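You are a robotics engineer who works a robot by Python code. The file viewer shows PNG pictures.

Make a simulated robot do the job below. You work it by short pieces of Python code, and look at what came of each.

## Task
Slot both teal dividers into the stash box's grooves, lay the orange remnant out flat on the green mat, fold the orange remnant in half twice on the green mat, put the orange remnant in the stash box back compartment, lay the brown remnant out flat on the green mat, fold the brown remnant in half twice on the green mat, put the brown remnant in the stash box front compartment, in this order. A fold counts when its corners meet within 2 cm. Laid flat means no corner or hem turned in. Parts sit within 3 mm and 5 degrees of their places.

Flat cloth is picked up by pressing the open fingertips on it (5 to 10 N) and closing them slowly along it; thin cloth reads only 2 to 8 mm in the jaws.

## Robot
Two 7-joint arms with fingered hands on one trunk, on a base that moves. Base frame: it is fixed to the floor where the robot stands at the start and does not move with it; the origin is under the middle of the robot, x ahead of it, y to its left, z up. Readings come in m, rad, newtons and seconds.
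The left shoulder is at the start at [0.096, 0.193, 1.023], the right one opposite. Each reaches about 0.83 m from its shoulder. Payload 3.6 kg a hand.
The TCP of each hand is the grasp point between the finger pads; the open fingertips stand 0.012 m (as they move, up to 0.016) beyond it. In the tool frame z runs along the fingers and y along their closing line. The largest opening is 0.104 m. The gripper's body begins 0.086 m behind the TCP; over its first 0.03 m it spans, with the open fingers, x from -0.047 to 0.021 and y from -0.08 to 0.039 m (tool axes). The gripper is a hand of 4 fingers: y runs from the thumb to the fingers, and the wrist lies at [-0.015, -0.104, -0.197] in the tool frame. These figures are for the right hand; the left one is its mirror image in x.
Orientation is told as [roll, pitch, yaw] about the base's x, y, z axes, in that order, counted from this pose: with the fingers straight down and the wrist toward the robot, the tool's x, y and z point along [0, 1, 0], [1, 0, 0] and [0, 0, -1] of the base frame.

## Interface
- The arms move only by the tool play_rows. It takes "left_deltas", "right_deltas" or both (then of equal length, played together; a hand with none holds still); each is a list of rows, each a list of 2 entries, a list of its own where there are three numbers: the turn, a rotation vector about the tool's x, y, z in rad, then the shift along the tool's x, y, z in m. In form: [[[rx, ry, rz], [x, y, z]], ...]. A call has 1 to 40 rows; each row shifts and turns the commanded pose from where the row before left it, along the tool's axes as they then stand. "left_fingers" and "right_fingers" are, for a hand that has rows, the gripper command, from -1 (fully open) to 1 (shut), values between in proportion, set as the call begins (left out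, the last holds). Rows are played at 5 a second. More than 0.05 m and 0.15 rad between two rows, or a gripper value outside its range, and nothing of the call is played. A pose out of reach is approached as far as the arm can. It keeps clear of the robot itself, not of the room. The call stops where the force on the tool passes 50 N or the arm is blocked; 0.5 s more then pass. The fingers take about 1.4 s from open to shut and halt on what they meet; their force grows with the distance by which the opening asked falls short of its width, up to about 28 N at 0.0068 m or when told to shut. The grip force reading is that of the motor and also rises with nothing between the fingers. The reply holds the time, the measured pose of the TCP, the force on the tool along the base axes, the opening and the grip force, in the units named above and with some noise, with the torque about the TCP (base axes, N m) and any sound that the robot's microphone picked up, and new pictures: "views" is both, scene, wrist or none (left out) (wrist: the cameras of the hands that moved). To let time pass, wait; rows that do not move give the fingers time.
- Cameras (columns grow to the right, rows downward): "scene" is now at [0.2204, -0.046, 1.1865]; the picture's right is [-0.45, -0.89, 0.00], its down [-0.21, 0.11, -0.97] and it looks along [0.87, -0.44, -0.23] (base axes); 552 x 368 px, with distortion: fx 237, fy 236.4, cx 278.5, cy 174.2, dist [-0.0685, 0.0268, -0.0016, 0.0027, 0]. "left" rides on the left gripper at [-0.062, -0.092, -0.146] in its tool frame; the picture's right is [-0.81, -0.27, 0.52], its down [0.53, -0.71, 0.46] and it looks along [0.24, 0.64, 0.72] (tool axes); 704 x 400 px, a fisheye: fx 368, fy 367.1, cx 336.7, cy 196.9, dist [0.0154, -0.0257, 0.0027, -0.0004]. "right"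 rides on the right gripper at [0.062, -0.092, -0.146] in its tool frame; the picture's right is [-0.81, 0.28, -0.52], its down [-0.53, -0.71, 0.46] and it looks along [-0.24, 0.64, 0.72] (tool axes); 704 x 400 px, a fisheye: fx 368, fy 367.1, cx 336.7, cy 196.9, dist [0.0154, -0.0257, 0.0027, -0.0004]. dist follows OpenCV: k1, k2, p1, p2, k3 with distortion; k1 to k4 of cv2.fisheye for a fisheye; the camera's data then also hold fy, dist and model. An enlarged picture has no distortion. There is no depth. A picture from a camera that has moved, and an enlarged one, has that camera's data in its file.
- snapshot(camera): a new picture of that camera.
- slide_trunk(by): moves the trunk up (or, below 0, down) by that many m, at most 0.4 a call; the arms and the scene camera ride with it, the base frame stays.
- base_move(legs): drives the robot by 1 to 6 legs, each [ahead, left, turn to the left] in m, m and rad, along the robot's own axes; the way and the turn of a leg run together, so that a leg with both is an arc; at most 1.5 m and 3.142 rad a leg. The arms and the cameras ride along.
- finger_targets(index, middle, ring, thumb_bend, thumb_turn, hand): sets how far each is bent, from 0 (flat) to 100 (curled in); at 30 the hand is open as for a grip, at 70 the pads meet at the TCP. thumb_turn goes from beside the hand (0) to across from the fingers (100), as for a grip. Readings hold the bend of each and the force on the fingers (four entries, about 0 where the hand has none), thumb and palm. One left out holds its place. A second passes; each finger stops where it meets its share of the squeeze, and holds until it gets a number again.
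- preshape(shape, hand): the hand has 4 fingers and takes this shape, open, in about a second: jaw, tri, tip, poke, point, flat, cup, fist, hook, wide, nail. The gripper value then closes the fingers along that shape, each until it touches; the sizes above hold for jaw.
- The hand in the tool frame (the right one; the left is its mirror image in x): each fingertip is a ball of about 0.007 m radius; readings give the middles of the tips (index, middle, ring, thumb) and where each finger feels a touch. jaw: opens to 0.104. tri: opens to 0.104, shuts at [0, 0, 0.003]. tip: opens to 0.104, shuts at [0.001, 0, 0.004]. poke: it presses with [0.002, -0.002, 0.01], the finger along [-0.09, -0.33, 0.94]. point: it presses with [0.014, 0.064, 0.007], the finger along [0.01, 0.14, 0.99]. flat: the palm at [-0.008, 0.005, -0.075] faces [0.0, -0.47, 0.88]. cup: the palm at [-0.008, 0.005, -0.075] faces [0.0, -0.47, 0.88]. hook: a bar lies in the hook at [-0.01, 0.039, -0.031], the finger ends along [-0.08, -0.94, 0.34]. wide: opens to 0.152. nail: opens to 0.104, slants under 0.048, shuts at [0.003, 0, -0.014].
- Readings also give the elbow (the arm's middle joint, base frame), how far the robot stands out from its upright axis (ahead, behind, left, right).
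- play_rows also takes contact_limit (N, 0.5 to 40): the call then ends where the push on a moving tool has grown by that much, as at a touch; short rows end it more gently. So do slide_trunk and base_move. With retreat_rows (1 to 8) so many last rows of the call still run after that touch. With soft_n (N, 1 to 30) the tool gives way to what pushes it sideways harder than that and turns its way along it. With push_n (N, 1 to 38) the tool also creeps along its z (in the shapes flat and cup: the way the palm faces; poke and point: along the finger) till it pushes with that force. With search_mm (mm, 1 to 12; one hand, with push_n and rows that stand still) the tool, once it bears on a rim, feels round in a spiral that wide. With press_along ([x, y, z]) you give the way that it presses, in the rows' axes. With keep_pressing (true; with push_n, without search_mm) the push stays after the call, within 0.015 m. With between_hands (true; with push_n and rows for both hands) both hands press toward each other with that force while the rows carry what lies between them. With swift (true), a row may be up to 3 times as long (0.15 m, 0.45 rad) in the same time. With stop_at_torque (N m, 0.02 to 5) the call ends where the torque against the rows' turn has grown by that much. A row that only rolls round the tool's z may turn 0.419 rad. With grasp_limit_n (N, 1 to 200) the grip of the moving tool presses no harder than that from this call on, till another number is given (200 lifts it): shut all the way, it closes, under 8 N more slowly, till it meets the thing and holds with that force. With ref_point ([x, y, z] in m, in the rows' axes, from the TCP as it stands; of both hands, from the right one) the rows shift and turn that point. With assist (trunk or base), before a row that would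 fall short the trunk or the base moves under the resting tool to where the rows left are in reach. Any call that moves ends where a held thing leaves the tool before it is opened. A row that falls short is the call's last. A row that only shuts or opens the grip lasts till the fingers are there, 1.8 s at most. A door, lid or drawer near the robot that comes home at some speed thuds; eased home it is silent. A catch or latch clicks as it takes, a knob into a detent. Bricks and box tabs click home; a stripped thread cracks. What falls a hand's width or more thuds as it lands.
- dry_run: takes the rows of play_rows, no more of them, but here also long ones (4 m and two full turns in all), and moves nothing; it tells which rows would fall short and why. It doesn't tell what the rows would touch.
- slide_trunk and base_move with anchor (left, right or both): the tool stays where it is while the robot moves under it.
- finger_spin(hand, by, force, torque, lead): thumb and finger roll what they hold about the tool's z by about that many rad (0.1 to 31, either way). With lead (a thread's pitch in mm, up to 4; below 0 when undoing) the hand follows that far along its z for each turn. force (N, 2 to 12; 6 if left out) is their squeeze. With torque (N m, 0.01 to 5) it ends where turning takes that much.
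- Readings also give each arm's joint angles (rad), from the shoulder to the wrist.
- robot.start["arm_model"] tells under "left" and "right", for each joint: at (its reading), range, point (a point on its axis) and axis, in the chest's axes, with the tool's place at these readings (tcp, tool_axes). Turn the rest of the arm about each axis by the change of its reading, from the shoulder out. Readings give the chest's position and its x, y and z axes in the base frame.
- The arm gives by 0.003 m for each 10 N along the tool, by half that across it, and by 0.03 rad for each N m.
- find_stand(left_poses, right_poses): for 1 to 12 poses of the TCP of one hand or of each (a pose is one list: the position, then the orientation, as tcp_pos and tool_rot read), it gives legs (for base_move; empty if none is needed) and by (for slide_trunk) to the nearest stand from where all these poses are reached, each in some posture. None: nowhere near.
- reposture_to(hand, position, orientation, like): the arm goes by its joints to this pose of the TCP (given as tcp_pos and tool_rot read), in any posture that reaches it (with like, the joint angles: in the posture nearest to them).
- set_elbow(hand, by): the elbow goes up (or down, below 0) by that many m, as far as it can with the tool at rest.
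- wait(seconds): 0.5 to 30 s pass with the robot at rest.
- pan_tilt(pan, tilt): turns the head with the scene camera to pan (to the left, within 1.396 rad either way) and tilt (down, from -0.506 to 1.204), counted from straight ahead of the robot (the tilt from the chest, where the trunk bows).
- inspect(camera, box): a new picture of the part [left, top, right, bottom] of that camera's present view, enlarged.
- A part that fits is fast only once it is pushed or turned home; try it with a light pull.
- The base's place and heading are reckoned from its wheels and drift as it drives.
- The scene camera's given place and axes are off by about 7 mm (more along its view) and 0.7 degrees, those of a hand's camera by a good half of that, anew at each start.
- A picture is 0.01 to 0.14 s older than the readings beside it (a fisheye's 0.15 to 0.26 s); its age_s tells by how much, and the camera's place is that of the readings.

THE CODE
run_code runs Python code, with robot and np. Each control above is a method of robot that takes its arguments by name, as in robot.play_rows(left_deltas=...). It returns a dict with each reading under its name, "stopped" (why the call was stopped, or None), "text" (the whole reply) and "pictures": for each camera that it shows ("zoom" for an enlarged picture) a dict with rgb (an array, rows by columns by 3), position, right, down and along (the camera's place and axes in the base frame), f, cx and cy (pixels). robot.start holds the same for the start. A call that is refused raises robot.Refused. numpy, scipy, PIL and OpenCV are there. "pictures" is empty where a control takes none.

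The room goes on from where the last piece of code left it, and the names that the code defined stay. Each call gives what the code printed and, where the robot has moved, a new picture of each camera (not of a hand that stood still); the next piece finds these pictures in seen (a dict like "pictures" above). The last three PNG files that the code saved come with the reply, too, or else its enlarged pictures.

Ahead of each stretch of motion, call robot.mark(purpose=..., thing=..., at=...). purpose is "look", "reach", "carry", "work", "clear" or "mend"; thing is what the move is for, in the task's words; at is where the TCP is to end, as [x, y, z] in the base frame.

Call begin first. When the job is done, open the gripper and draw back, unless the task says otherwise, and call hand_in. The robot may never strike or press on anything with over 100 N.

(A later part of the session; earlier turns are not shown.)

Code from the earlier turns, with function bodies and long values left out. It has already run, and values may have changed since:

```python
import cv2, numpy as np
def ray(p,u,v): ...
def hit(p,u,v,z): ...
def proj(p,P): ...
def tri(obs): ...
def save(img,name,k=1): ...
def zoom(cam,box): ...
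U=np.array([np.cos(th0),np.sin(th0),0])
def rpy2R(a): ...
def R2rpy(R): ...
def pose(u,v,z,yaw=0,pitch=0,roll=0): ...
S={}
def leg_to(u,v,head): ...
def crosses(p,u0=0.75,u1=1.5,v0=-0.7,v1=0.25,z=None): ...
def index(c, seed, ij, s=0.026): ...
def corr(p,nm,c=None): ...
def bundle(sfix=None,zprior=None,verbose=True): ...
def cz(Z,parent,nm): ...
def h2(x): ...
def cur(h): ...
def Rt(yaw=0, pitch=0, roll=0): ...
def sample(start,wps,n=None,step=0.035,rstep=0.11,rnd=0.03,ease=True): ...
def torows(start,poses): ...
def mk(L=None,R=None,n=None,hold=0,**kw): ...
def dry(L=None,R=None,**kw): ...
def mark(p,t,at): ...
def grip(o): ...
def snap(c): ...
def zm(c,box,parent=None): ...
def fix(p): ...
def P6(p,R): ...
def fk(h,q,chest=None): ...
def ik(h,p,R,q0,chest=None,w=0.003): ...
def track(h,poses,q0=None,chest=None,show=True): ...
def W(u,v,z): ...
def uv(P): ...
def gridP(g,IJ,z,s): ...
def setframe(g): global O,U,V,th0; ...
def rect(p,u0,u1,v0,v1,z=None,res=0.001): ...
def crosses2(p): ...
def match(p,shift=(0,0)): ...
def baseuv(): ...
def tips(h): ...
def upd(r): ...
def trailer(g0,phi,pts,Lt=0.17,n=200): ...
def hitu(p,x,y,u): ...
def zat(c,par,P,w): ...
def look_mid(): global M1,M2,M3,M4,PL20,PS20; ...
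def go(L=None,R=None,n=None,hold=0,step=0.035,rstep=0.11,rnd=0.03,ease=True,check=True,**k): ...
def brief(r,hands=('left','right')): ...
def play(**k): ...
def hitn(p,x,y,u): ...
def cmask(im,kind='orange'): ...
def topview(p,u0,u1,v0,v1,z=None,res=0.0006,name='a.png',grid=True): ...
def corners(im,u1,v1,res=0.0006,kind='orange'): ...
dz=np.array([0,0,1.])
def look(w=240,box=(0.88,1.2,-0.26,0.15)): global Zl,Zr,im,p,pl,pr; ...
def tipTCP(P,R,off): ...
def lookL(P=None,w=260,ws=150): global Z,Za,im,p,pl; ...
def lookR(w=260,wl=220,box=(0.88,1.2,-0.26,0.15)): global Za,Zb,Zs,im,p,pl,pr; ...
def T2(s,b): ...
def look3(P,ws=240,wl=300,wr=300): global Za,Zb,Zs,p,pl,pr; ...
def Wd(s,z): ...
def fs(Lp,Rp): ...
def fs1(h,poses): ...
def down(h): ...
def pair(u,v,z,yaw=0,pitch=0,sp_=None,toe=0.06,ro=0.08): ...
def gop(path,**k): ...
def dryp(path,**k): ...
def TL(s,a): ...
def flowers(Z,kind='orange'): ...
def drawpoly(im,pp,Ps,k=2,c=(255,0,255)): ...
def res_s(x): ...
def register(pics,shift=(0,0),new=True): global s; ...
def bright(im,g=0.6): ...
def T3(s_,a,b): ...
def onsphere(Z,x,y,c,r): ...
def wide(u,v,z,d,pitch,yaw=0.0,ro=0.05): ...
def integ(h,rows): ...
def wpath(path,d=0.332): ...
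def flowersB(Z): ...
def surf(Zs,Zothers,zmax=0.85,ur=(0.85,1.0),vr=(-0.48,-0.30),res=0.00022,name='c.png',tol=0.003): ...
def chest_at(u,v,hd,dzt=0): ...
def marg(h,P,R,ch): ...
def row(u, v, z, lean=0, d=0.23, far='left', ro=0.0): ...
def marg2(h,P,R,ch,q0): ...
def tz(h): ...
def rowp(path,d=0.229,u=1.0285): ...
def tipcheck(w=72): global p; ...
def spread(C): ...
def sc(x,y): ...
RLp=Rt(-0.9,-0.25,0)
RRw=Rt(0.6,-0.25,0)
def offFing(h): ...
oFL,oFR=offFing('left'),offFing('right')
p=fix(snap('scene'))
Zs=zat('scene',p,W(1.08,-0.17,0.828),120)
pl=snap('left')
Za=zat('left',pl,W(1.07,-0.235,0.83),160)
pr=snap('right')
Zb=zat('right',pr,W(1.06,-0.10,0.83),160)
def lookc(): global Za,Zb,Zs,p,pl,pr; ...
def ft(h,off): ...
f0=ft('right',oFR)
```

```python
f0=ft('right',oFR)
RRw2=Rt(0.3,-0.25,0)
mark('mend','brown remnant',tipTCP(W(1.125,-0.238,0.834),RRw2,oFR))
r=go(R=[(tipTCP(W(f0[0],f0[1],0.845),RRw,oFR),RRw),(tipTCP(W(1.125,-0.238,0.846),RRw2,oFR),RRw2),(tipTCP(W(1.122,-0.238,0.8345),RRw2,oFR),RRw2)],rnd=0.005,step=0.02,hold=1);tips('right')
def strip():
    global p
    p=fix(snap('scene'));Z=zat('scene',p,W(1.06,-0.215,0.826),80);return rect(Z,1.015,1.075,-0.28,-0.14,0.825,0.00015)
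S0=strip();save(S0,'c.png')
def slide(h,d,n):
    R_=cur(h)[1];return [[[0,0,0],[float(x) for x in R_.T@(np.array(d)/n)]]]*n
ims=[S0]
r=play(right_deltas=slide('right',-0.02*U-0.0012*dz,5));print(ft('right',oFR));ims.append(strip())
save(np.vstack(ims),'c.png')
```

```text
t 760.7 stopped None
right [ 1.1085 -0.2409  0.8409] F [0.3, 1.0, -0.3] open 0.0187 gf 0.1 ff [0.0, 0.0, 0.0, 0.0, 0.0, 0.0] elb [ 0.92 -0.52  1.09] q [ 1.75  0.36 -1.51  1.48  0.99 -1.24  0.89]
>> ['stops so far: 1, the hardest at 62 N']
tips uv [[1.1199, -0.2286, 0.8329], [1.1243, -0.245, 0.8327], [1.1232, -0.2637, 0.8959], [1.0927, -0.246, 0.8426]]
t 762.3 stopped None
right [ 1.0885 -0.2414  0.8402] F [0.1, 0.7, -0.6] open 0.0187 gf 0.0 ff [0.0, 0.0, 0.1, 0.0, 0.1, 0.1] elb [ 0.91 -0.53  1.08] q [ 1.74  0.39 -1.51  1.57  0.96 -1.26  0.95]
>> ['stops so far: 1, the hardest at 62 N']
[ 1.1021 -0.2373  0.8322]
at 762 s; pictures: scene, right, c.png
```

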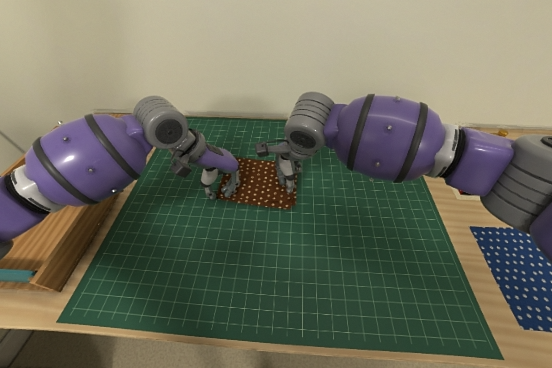

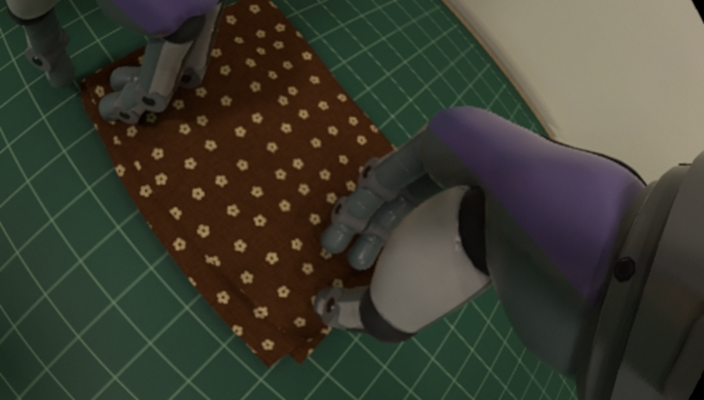

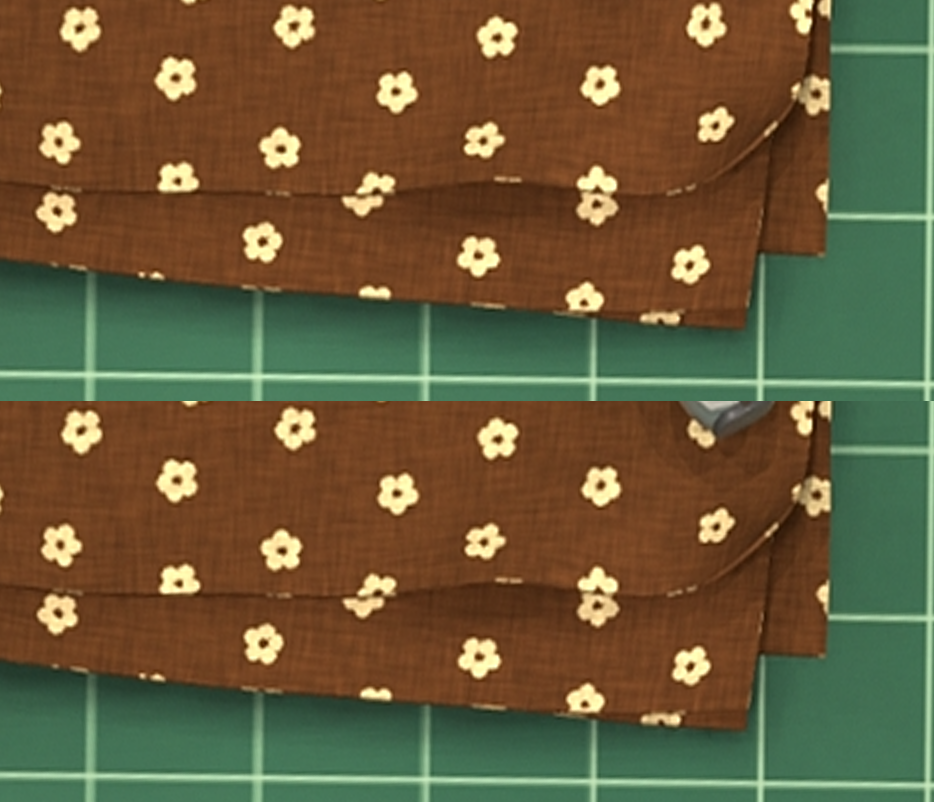

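```python
r=play(right_deltas=slide('right',-0.012*U-0.0007*dz,4));print(ft('right',oFR));ims.append(strip())
save(np.vstack(ims[-2:]),'c.png')
```

```text
t 763.7 stopped None
right [ 1.0769 -0.2416  0.8401] F [-0.1, 0.0, 0.4] open 0.0187 gf 0.0 ff [0.1, 0.1, 0.0, 0.0, 0.1, 0.1] elb [ 0.91 -0.53  1.08] q [ 1.73  0.41 -1.51  1.62  0.94 -1.28  0.98]
>> ['stops so far: 1, the hardest at 62 N']
[ 1.0906 -0.2375  0.8321]
at 764 s; pictures: scene, right, c.png
```

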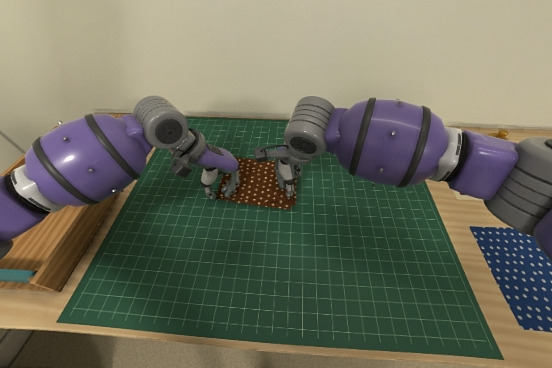

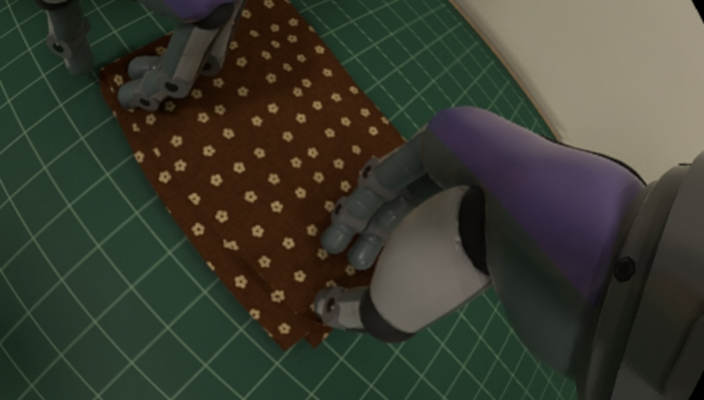

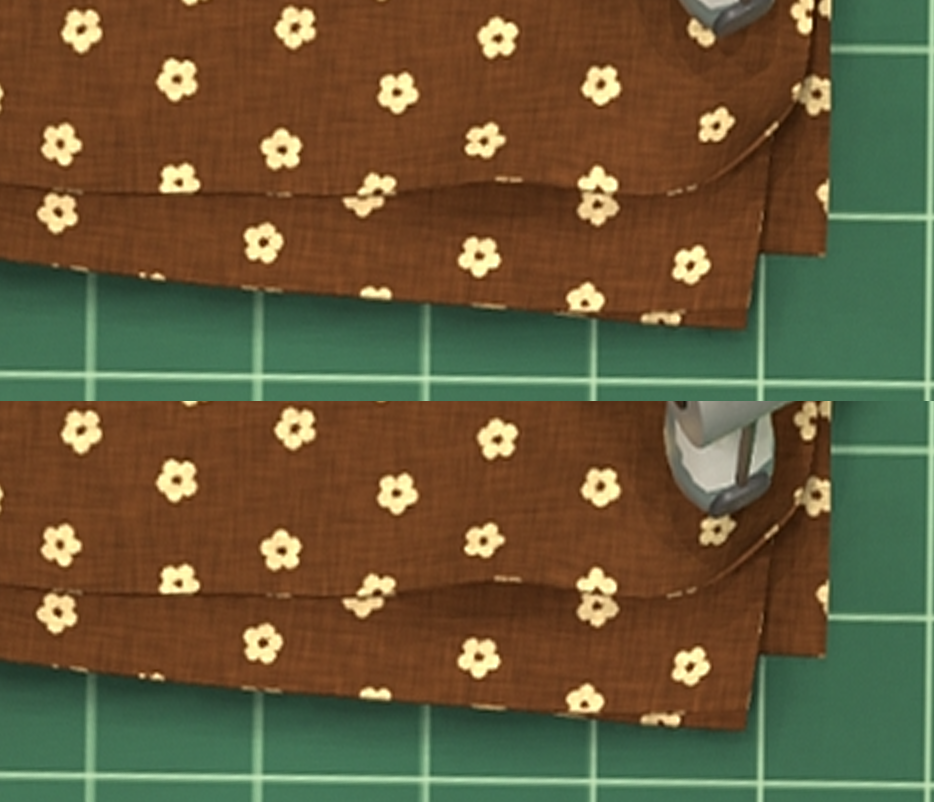

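```python
r=play(right_deltas=slide('right',-0.010*U-0.0008*dz,4));print(ft('right',oFR));ims.append(strip())
save(np.vstack(ims[-2:]),'c.png')
```

```text
t 764.8 stopped None
right [ 1.0663 -0.2413  0.8386] F [1.1, -0.5, -0.2] open 0.0187 gf 0.0 ff [0.1, 0.0, 0.1, 0.0, 0.0, 0.0] elb [ 0.9  -0.54  1.08] q [ 1.72  0.42 -1.52  1.67  0.93 -1.3   1.01]
>> ['stops so far: 1, the hardest at 62 N']
[ 1.0799 -0.2372  0.8306]
at 765 s; pictures: scene, right, c.png
```

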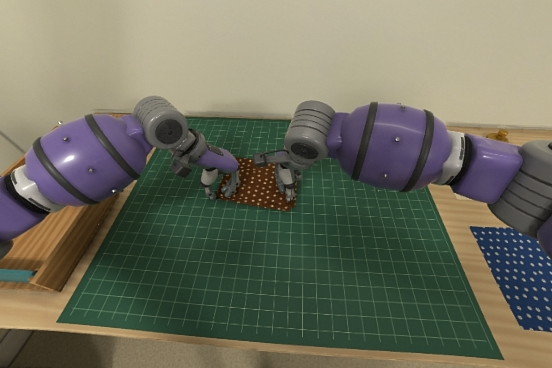

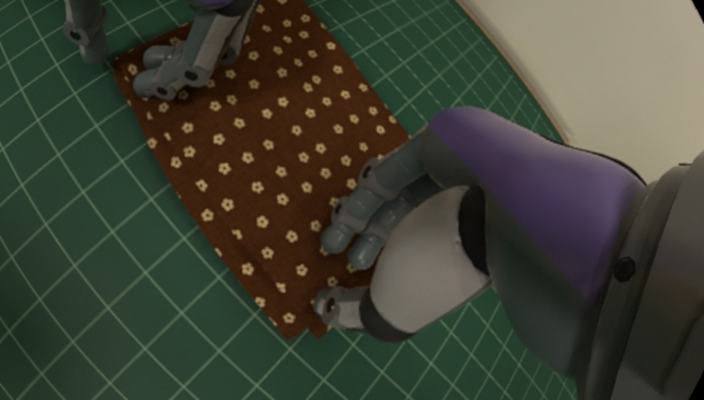

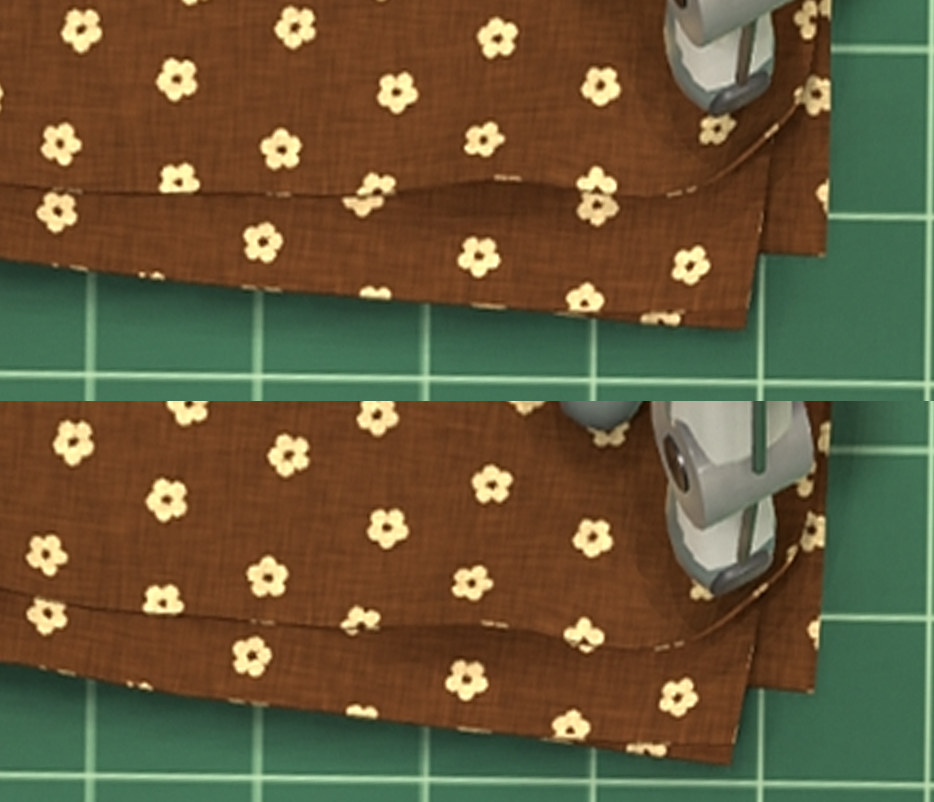

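```python
r=play(right_deltas=slide('right',-0.002*U+0.0004*dz,1)+slide('right',-0.008*U+0.0002*dz,4));print(ft('right',oFR));ims.append(strip())
save(np.vstack(ims[-2:]),'c.png')
```

```text
t 766.4 stopped None
right [ 1.056  -0.2418  0.8402] F [0.4, 0.0, -0.3] open 0.0187 gf 0.1 ff [0.1, 0.0, 0.0, 0.0, 0.0, 0.0] elb [ 0.9  -0.54  1.08] q [ 1.71  0.44 -1.52  1.72  0.92 -1.31  1.04]
>> ['stops so far: 1, the hardest at 62 N']
[ 1.0696 -0.2377  0.8322]
at 766 s; pictures: scene, right, c.png
```

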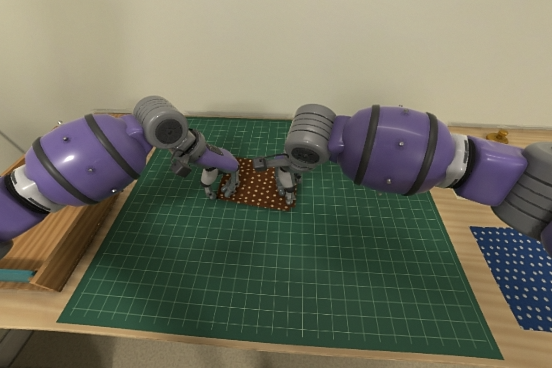

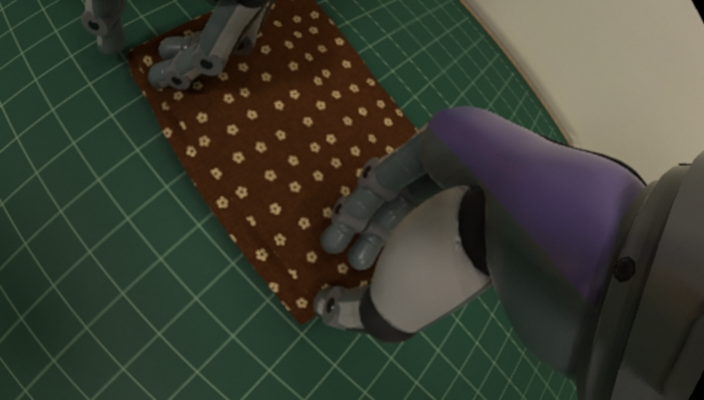

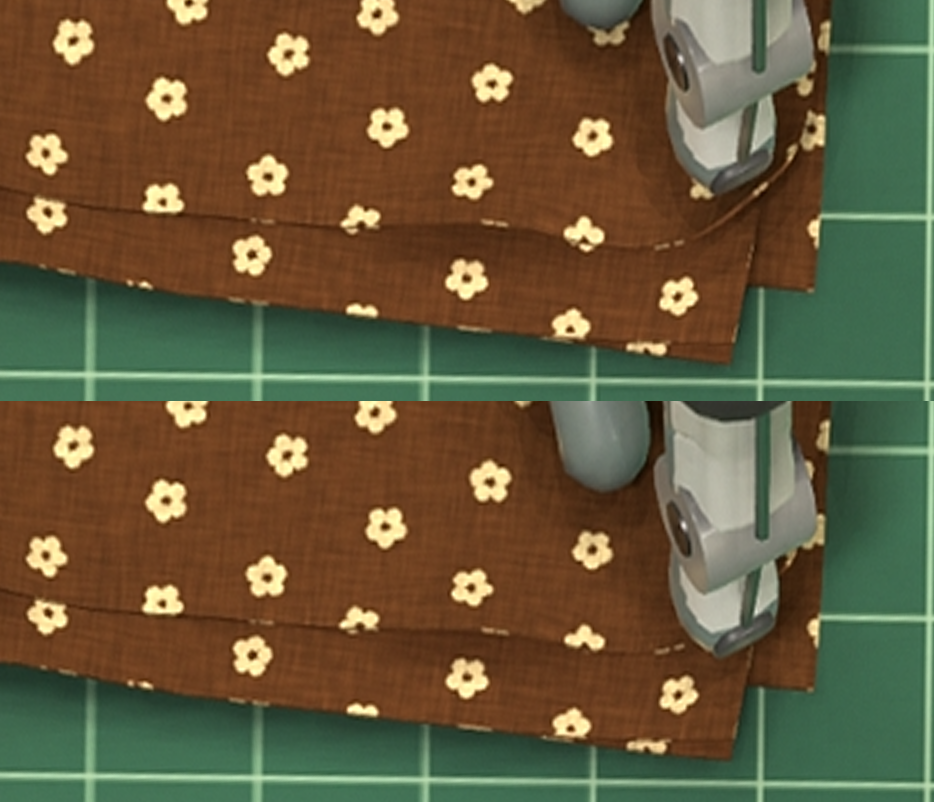

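```python
r=play(right_deltas=slide('right',-0.010*U-0.0005*dz,5));print(ft('right',oFR));ims.append(strip())
save(np.vstack(ims[-2:]),'c.png')
```

```text
t 767.9 stopped None
right [ 1.0467 -0.2407  0.8391] F [-0.3, 0.6, 0.5] open 0.0187 gf 0.0 ff [0.0, 0.0, 0.0, 0.0, 0.0, 0.0] elb [ 0.9  -0.54  1.08] q [ 1.7   0.44 -1.52  1.76  0.9  -1.33  1.07]
>> ['stops so far: 1, the hardest at 62 N']
[ 1.0603 -0.2367  0.8311]
at 768 s; pictures: scene, right, c.png
```

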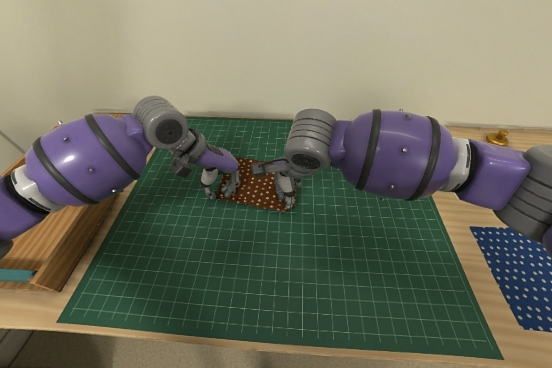

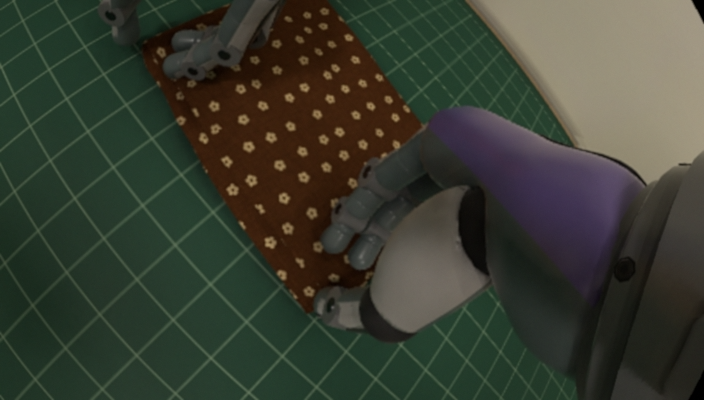

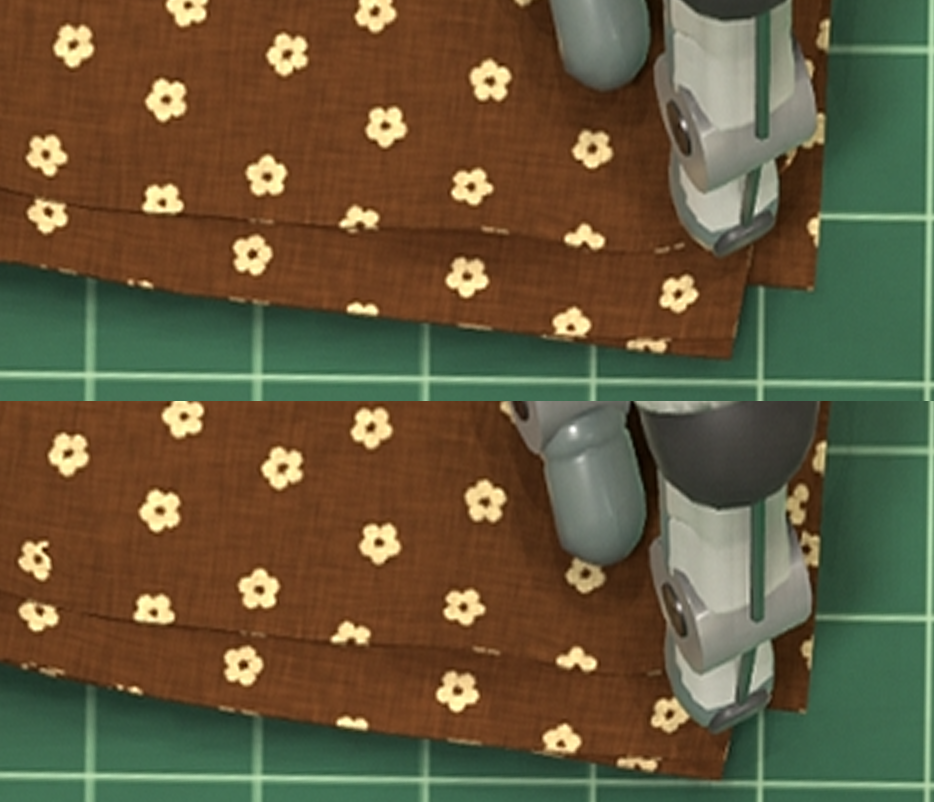

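```python
oM=np.array(S['right_fingertips'][1]);m0=ft('right',oM);print(m0)
RRw3=Rt(0.5,-0.25,0.12)
mark('mend','brown remnant',tipTCP(W(1.041,-0.250,0.8325),RRw3,oM))
r=go(R=[(tipTCP(W(m0[0]-0.001,m0[1]+0.002,0.8338),RRw2,oM),RRw2),(tipTCP(W(1.0415,-0.2485,0.833),RRw3,oM),RRw3)],n=7,rnd=0.001,contact_limit=2);tips('right')
pL,RLc=cur('left')
r=go(L=[(pL+0.022*dz,RLc)],n=4)
p=fix(snap('scene'));Zs=zat('scene',p,W(1.07,-0.17,0.828),120);save(Zs['rgb'],'b.png',2)
pl=snap('left');Za=zat('left',pl,W(1.045,-0.245,0.83),100);pr=snap('right');Zb=zat('right',pr,W(1.04,-0.25,0.83),130);save(np.hstack([bright(Za['rgb']),bright(Zb['rgb'])]),'a.png')
```

```text
[ 1.0625 -0.2449  0.831 ]
t 769.7 stopped None
right [ 1.0244 -0.2477  0.8408] F [0.8, 0.0, 0.8] open 0.0187 gf 0.1 ff [0.0, 0.0, 0.0, 0.0, 0.0, 0.1] elb [ 0.88 -0.57  1.08] q [ 1.69  0.55 -1.51  1.83  1.02 -1.18  0.88]
>> ['stops so far: 1, the hardest at 62 N']
tips uv [[1.033, -0.2329, 0.8337], [1.0402, -0.2482, 0.8317], [1.0457, -0.2727, 0.8926], [1.0098, -0.2557, 0.8425]]
t 770.8 stopped None
left [ 1.0545 -0.0842  0.8585] F [-0.5, -0.3, -0.7] open 0.0187 gf 0.1 ff [0.1, 0.0, 0.0, 0.1, 0.1, 0.1] elb [0.81 0.16 1.04] q [ 1.39  0.8  -0.99  1.78  1.18 -1.33 -0.08]
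>> ['stops so far: 1, the hardest at 62 N']
at 771 s; pictures: scene, right, left, b.png, a.png
```

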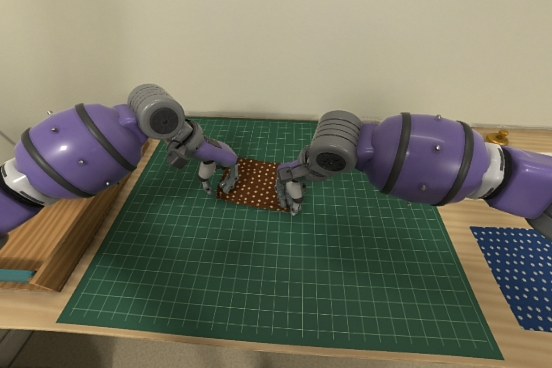

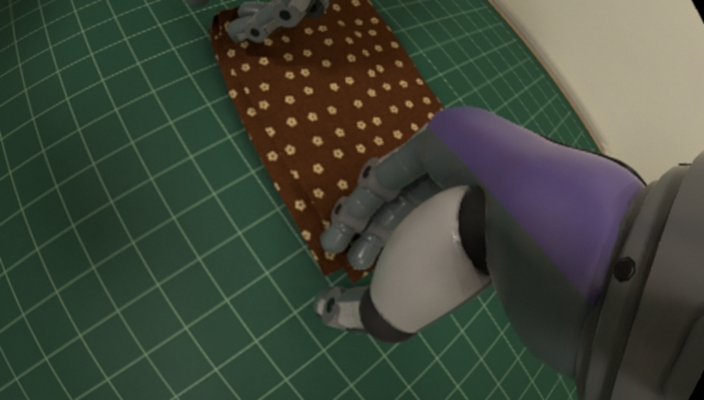

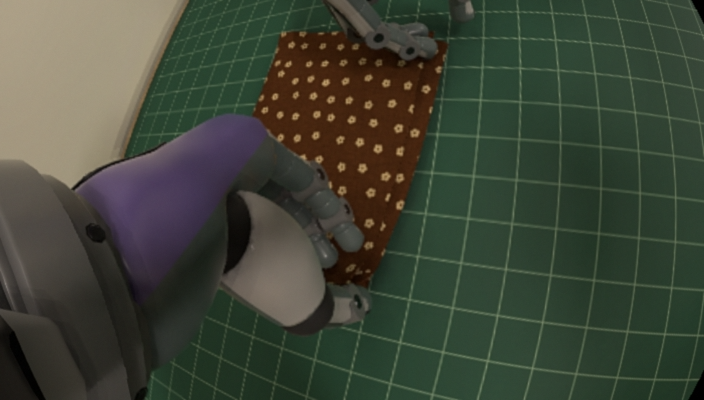

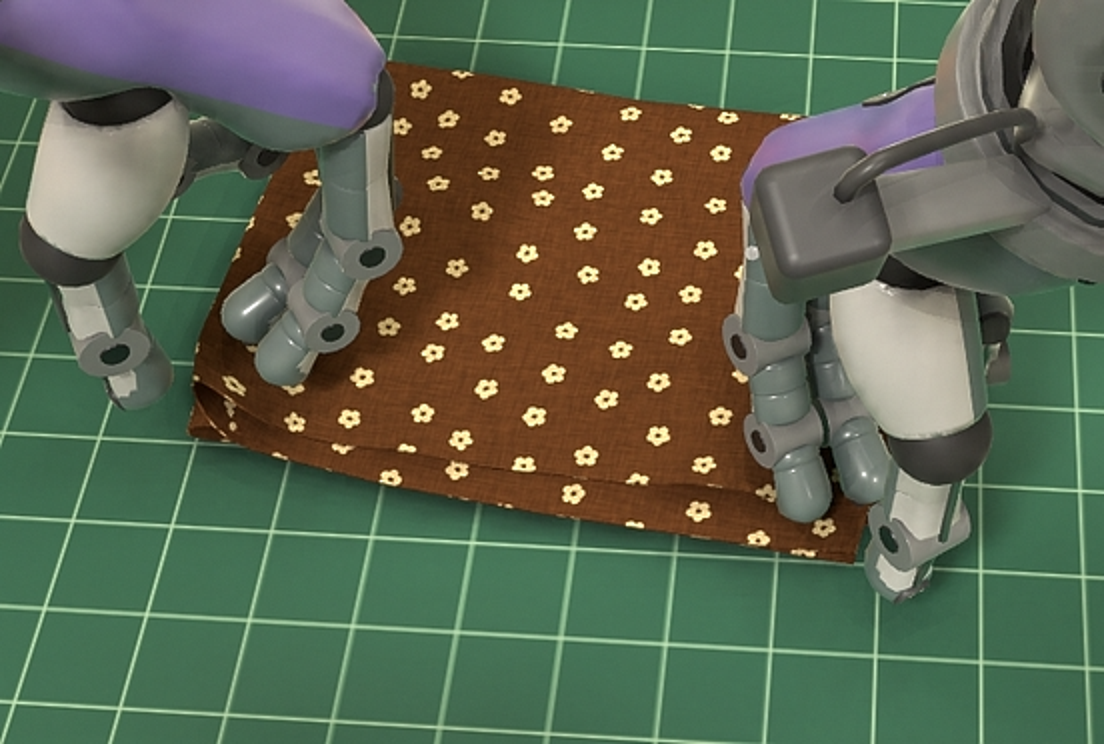

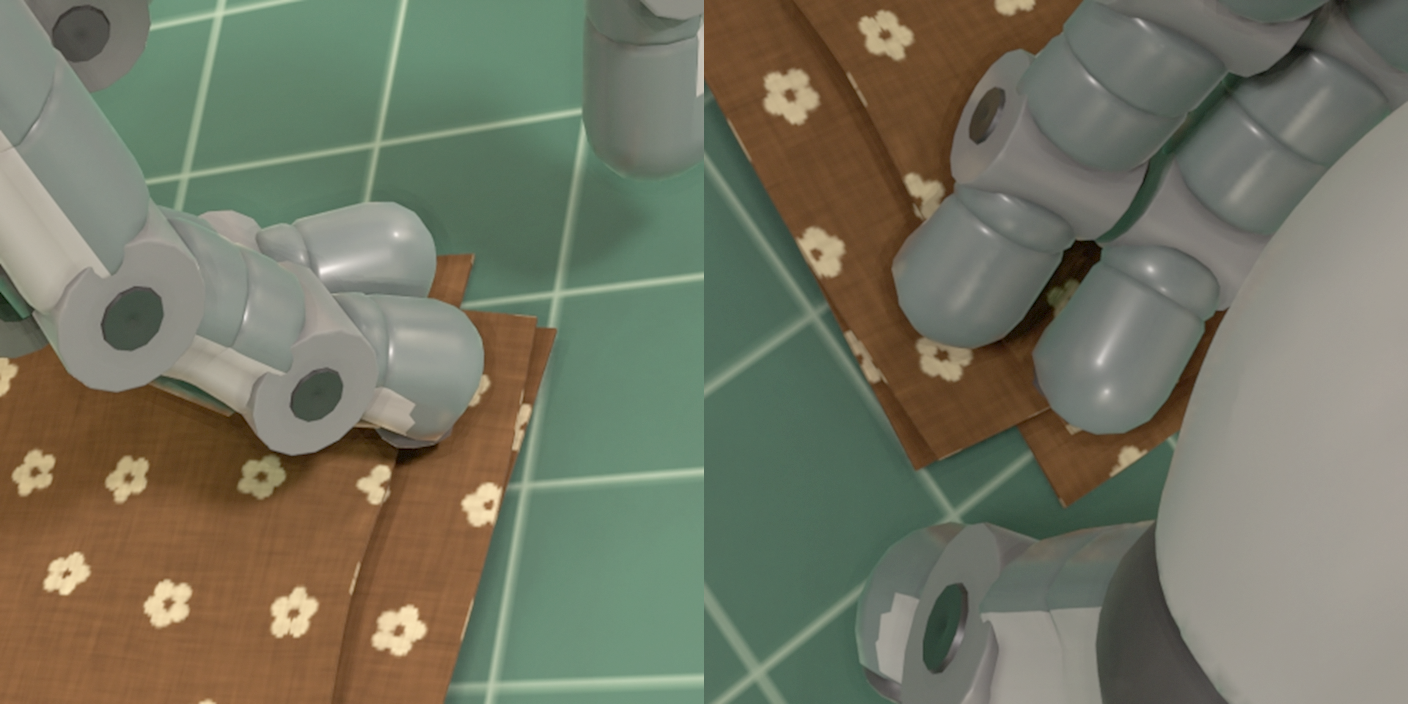

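```python
oIL=np.array(S['left_fingertips'][0])
mark('mend','brown remnant',tipTCP(W(1.053,-0.088,0.834),RLp,oIL))
r=go(L=[(tipTCP(W(1.054,-0.090,0.842),RLp,oIL),RLp),(tipTCP(W(1.053,-0.088,0.8335),RLp,oIL),RLp)],n=4,rnd=0.002,contact_limit=2);tips('left')
r=upd(robot.wait(seconds=25))
p=fix(snap('scene'));Zs=zat('scene',p,W(1.07,-0.17,0.828),120);save(Zs['rgb'],'b.png',2)
```

```text
t 772.2 stopped None
left [ 1.0495 -0.0713  0.8405] F [-0.7, 0.1, 0.6] open 0.0187 gf 0.1 ff [0.0, 0.1, 0.0, 0.1, 0.0, 0.0] elb [0.81 0.16 1.04] q [ 1.35  0.83 -0.99  1.77  1.18 -1.29 -0.12]
>> ['stops so far: 1, the hardest at 62 N']
tips uv [[1.0515, -0.0871, 0.8329], [1.0657, -0.0764, 0.8332], [1.0731, -0.0615, 0.8966], [1.0389, -0.0585, 0.8417]]
at 797 s; pictures: scene, left, b.png
```

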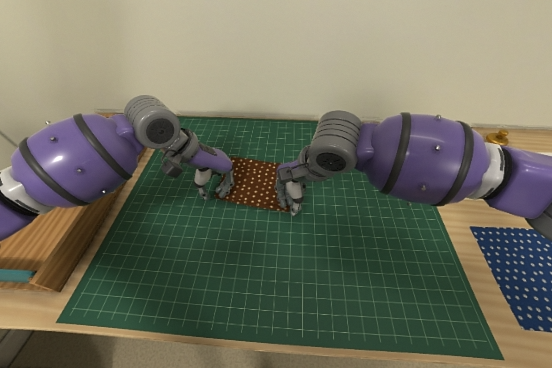

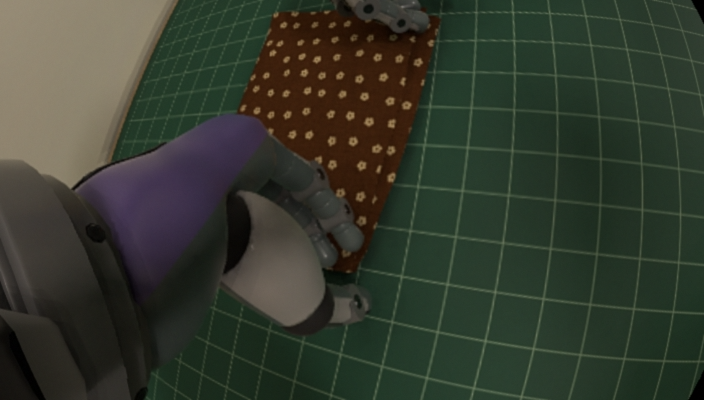

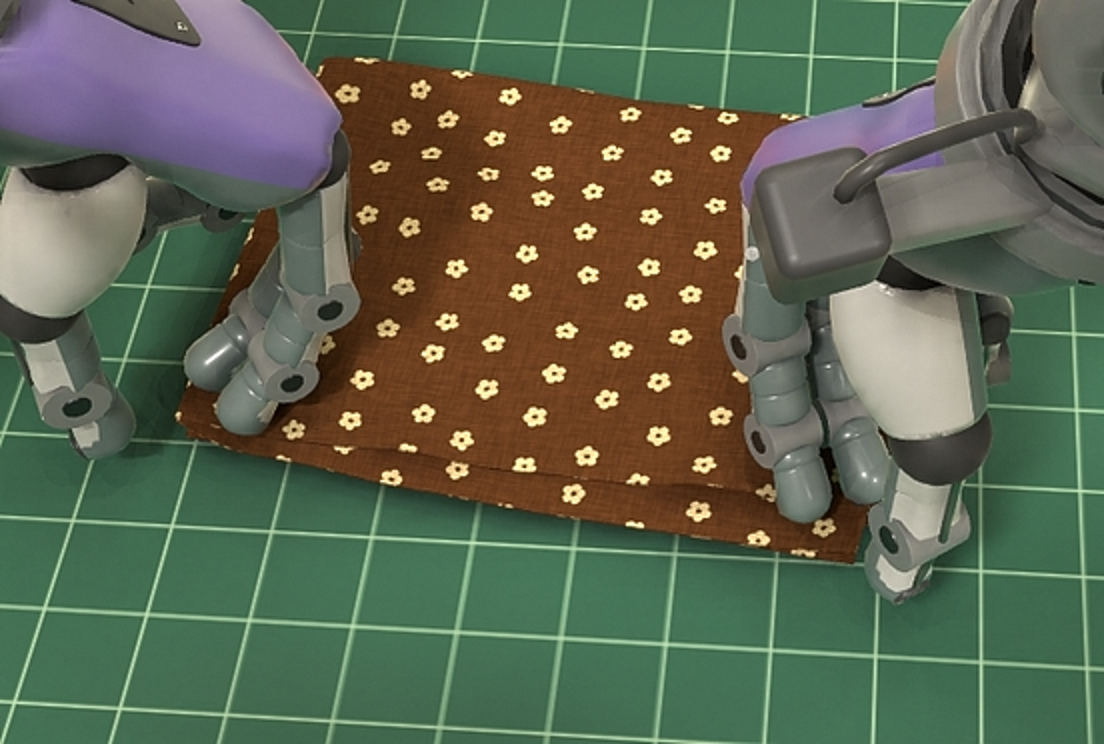

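```python
pL,RLc=cur('left');pR,RRc=cur('right')
hL=(W(1.11,-0.085,0.885),Rt(-0.3,-0.1,-0.08));hR=(W(1.09,-0.285,0.885),Rt(0.0,-0.1,0.08))
mark('reach','brown remnant',hL[0])
r=go(L=[(pL+0.025*dz,RLc),hL],R=[(pR+0.025*dz,RRc),hR],rnd=0.01,hold=8,left_fingers=grip(0.028),right_fingers=grip(0.028))
p=fix(snap('scene'));im=topview(p,0.96,1.22,-0.32,-0.02,name='top.png',res=0.0003,z=0.826)
look3(W(1.035,-0.25,0.826),ws=44,wl=70,wr=100)
```

```text
t 800.7 stopped None
left [ 1.1106 -0.0863  0.8856] F [0.2, -0.1, 0.5] open 0.0275 gf 0.0 ff [0.0, 0.0, 0.1, 0.0, 0.1, 0.0] elb [0.82 0.15 1.04] q [ 1.36  0.76 -0.88  1.76  0.93 -1.3   0.5 ]
right [ 1.09   -0.285   0.8868] F [0.4, 0.2, -0.1] open 0.0277 gf 0.0 ff [0.1, 0.0, 0.0, 0.0, 0.1, 0.0] elb [ 0.89 -0.58  1.09] q [ 1.73  0.58 -1.44  1.85  0.8  -1.36  1.32]
>> ['stops so far: 1, the hardest at 62 N']
at 801 s; pictures: scene, right, left, top.png, a.png, b.png
```

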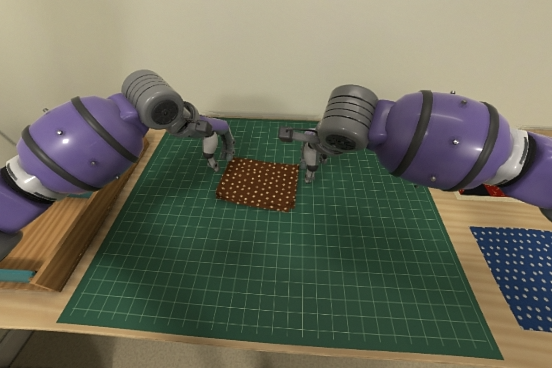

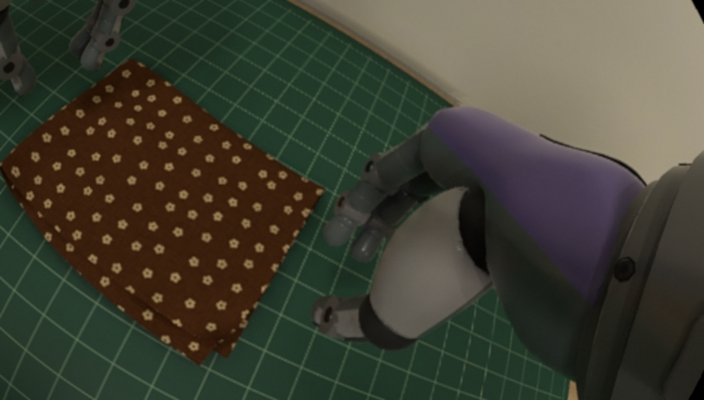

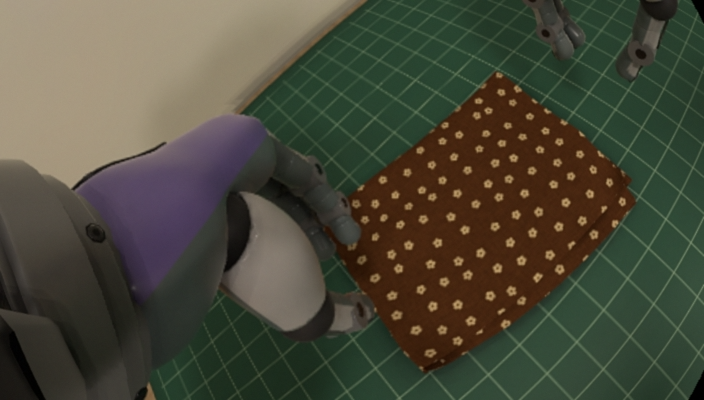

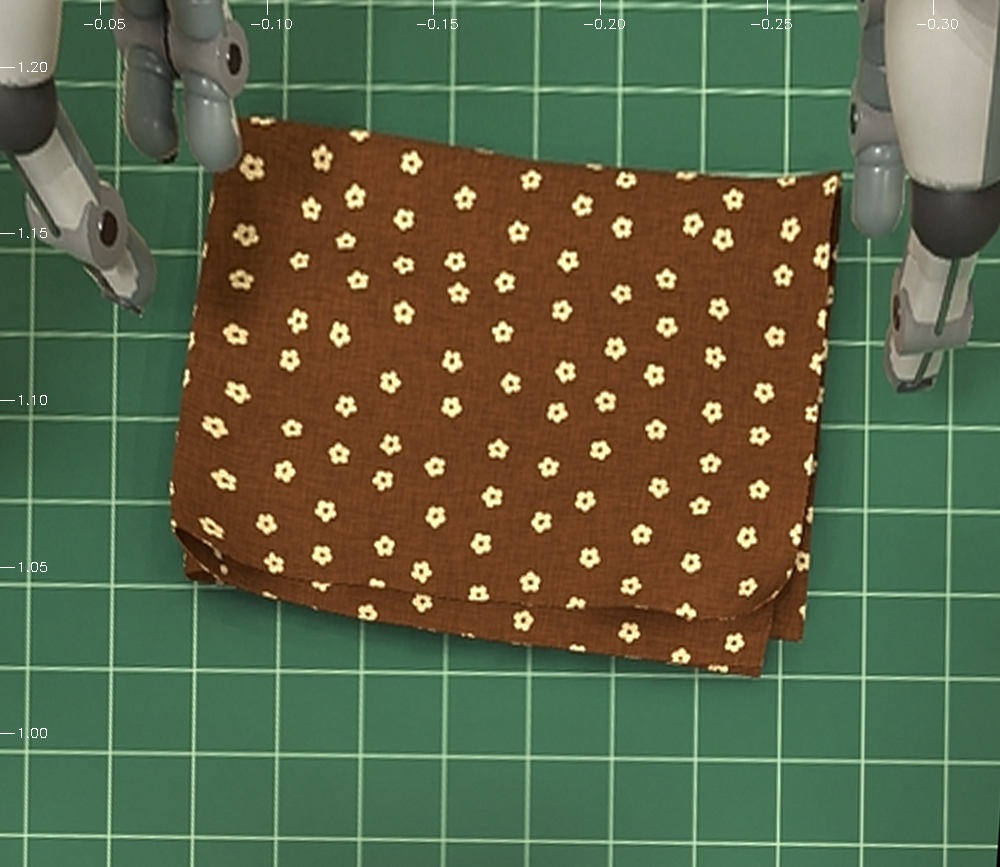

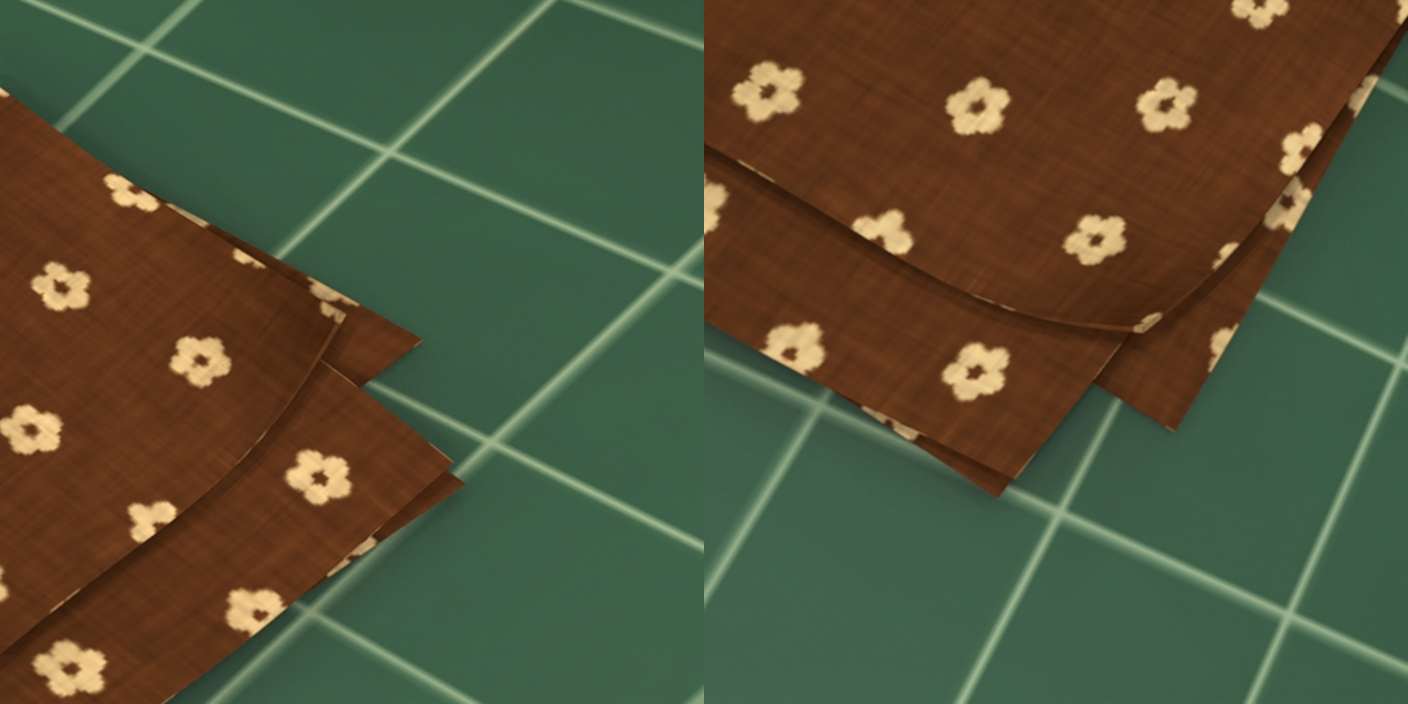

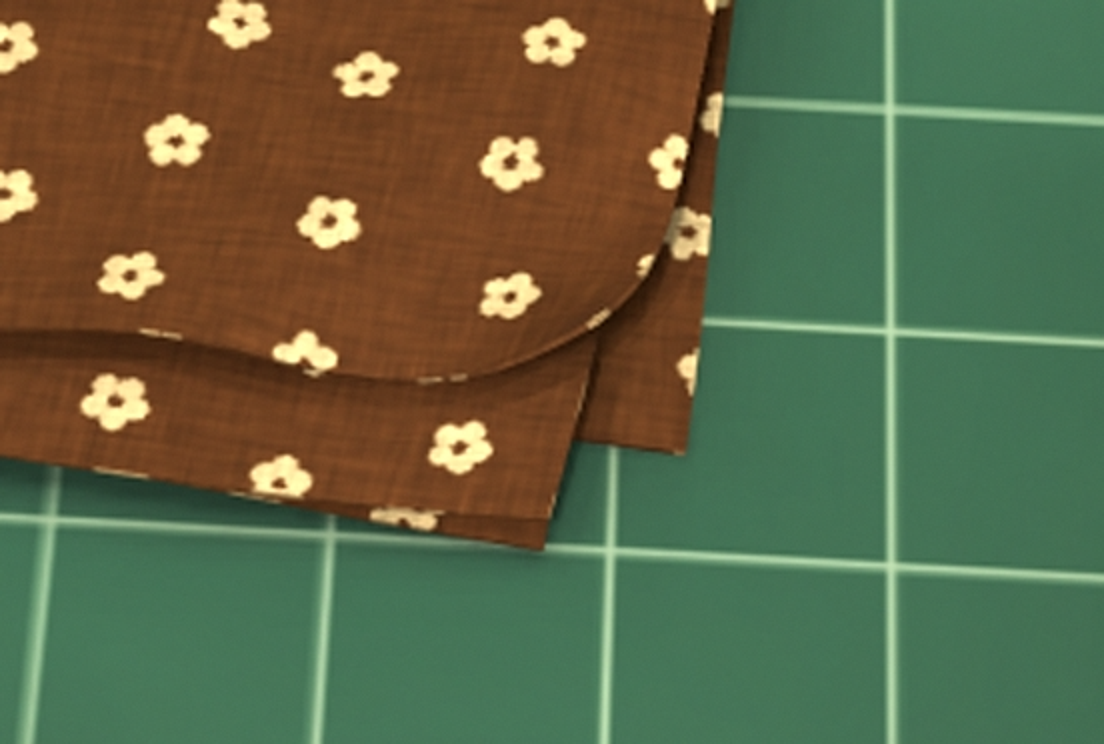

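```python
C={'No':T3((600,324),(344,317),(1141,332)),'Ni':T3((551,518),(453,462),(1017,479)),'Fi':T3((543,549),(464,483),(1000,497)),'Fo':T3((685,454),(421,342),(1175,431))}
for k,v in C.items(): print(k,v)
spread(C)
Za2=zat('left',pl,W(1.05,-0.08,0.83),90);Zs2=zat('scene',p,W(1.055,-0.09,0.83),44);Zb2=zat('right',pr,W(1.16,-0.26,0.83),100)
save(np.hstack([bright(Za2['rgb']),cv2.resize(bright(Zs2['rgb']),(1056,704))]),'c.png');save(bright(Zb2['rgb']),'a.png');print(Zs2['rgb'].shape)
```

```text
No (array([ 1.0356, -0.2531,  0.8328]), [0.0009, 0.0008, 0.0014])
Ni (array([ 1.0205, -0.2495,  0.8238]), [0.0009, 0.0008, 0.0015])
Fi (array([ 1.0186, -0.249 ,  0.8219]), [0.0009, 0.0007, 0.0015])
Fo (array([ 1.0299, -0.2617,  0.8209]), [0.0009, 0.0008, 0.0015])
No Ni 3D 17.9 plan 15.5
No Fi 3D 20.6 plan 17.5
No Fo 3D 15.7 plan 10.3
Ni Fi 3D 2.7 plan 2.0
Ni Fo 3D 15.7 plan 15.4
Fi Fo 3D 17.0 plan 17.0
(372, 552, 3)
at 801 s; pictures: c.png, a.png
```

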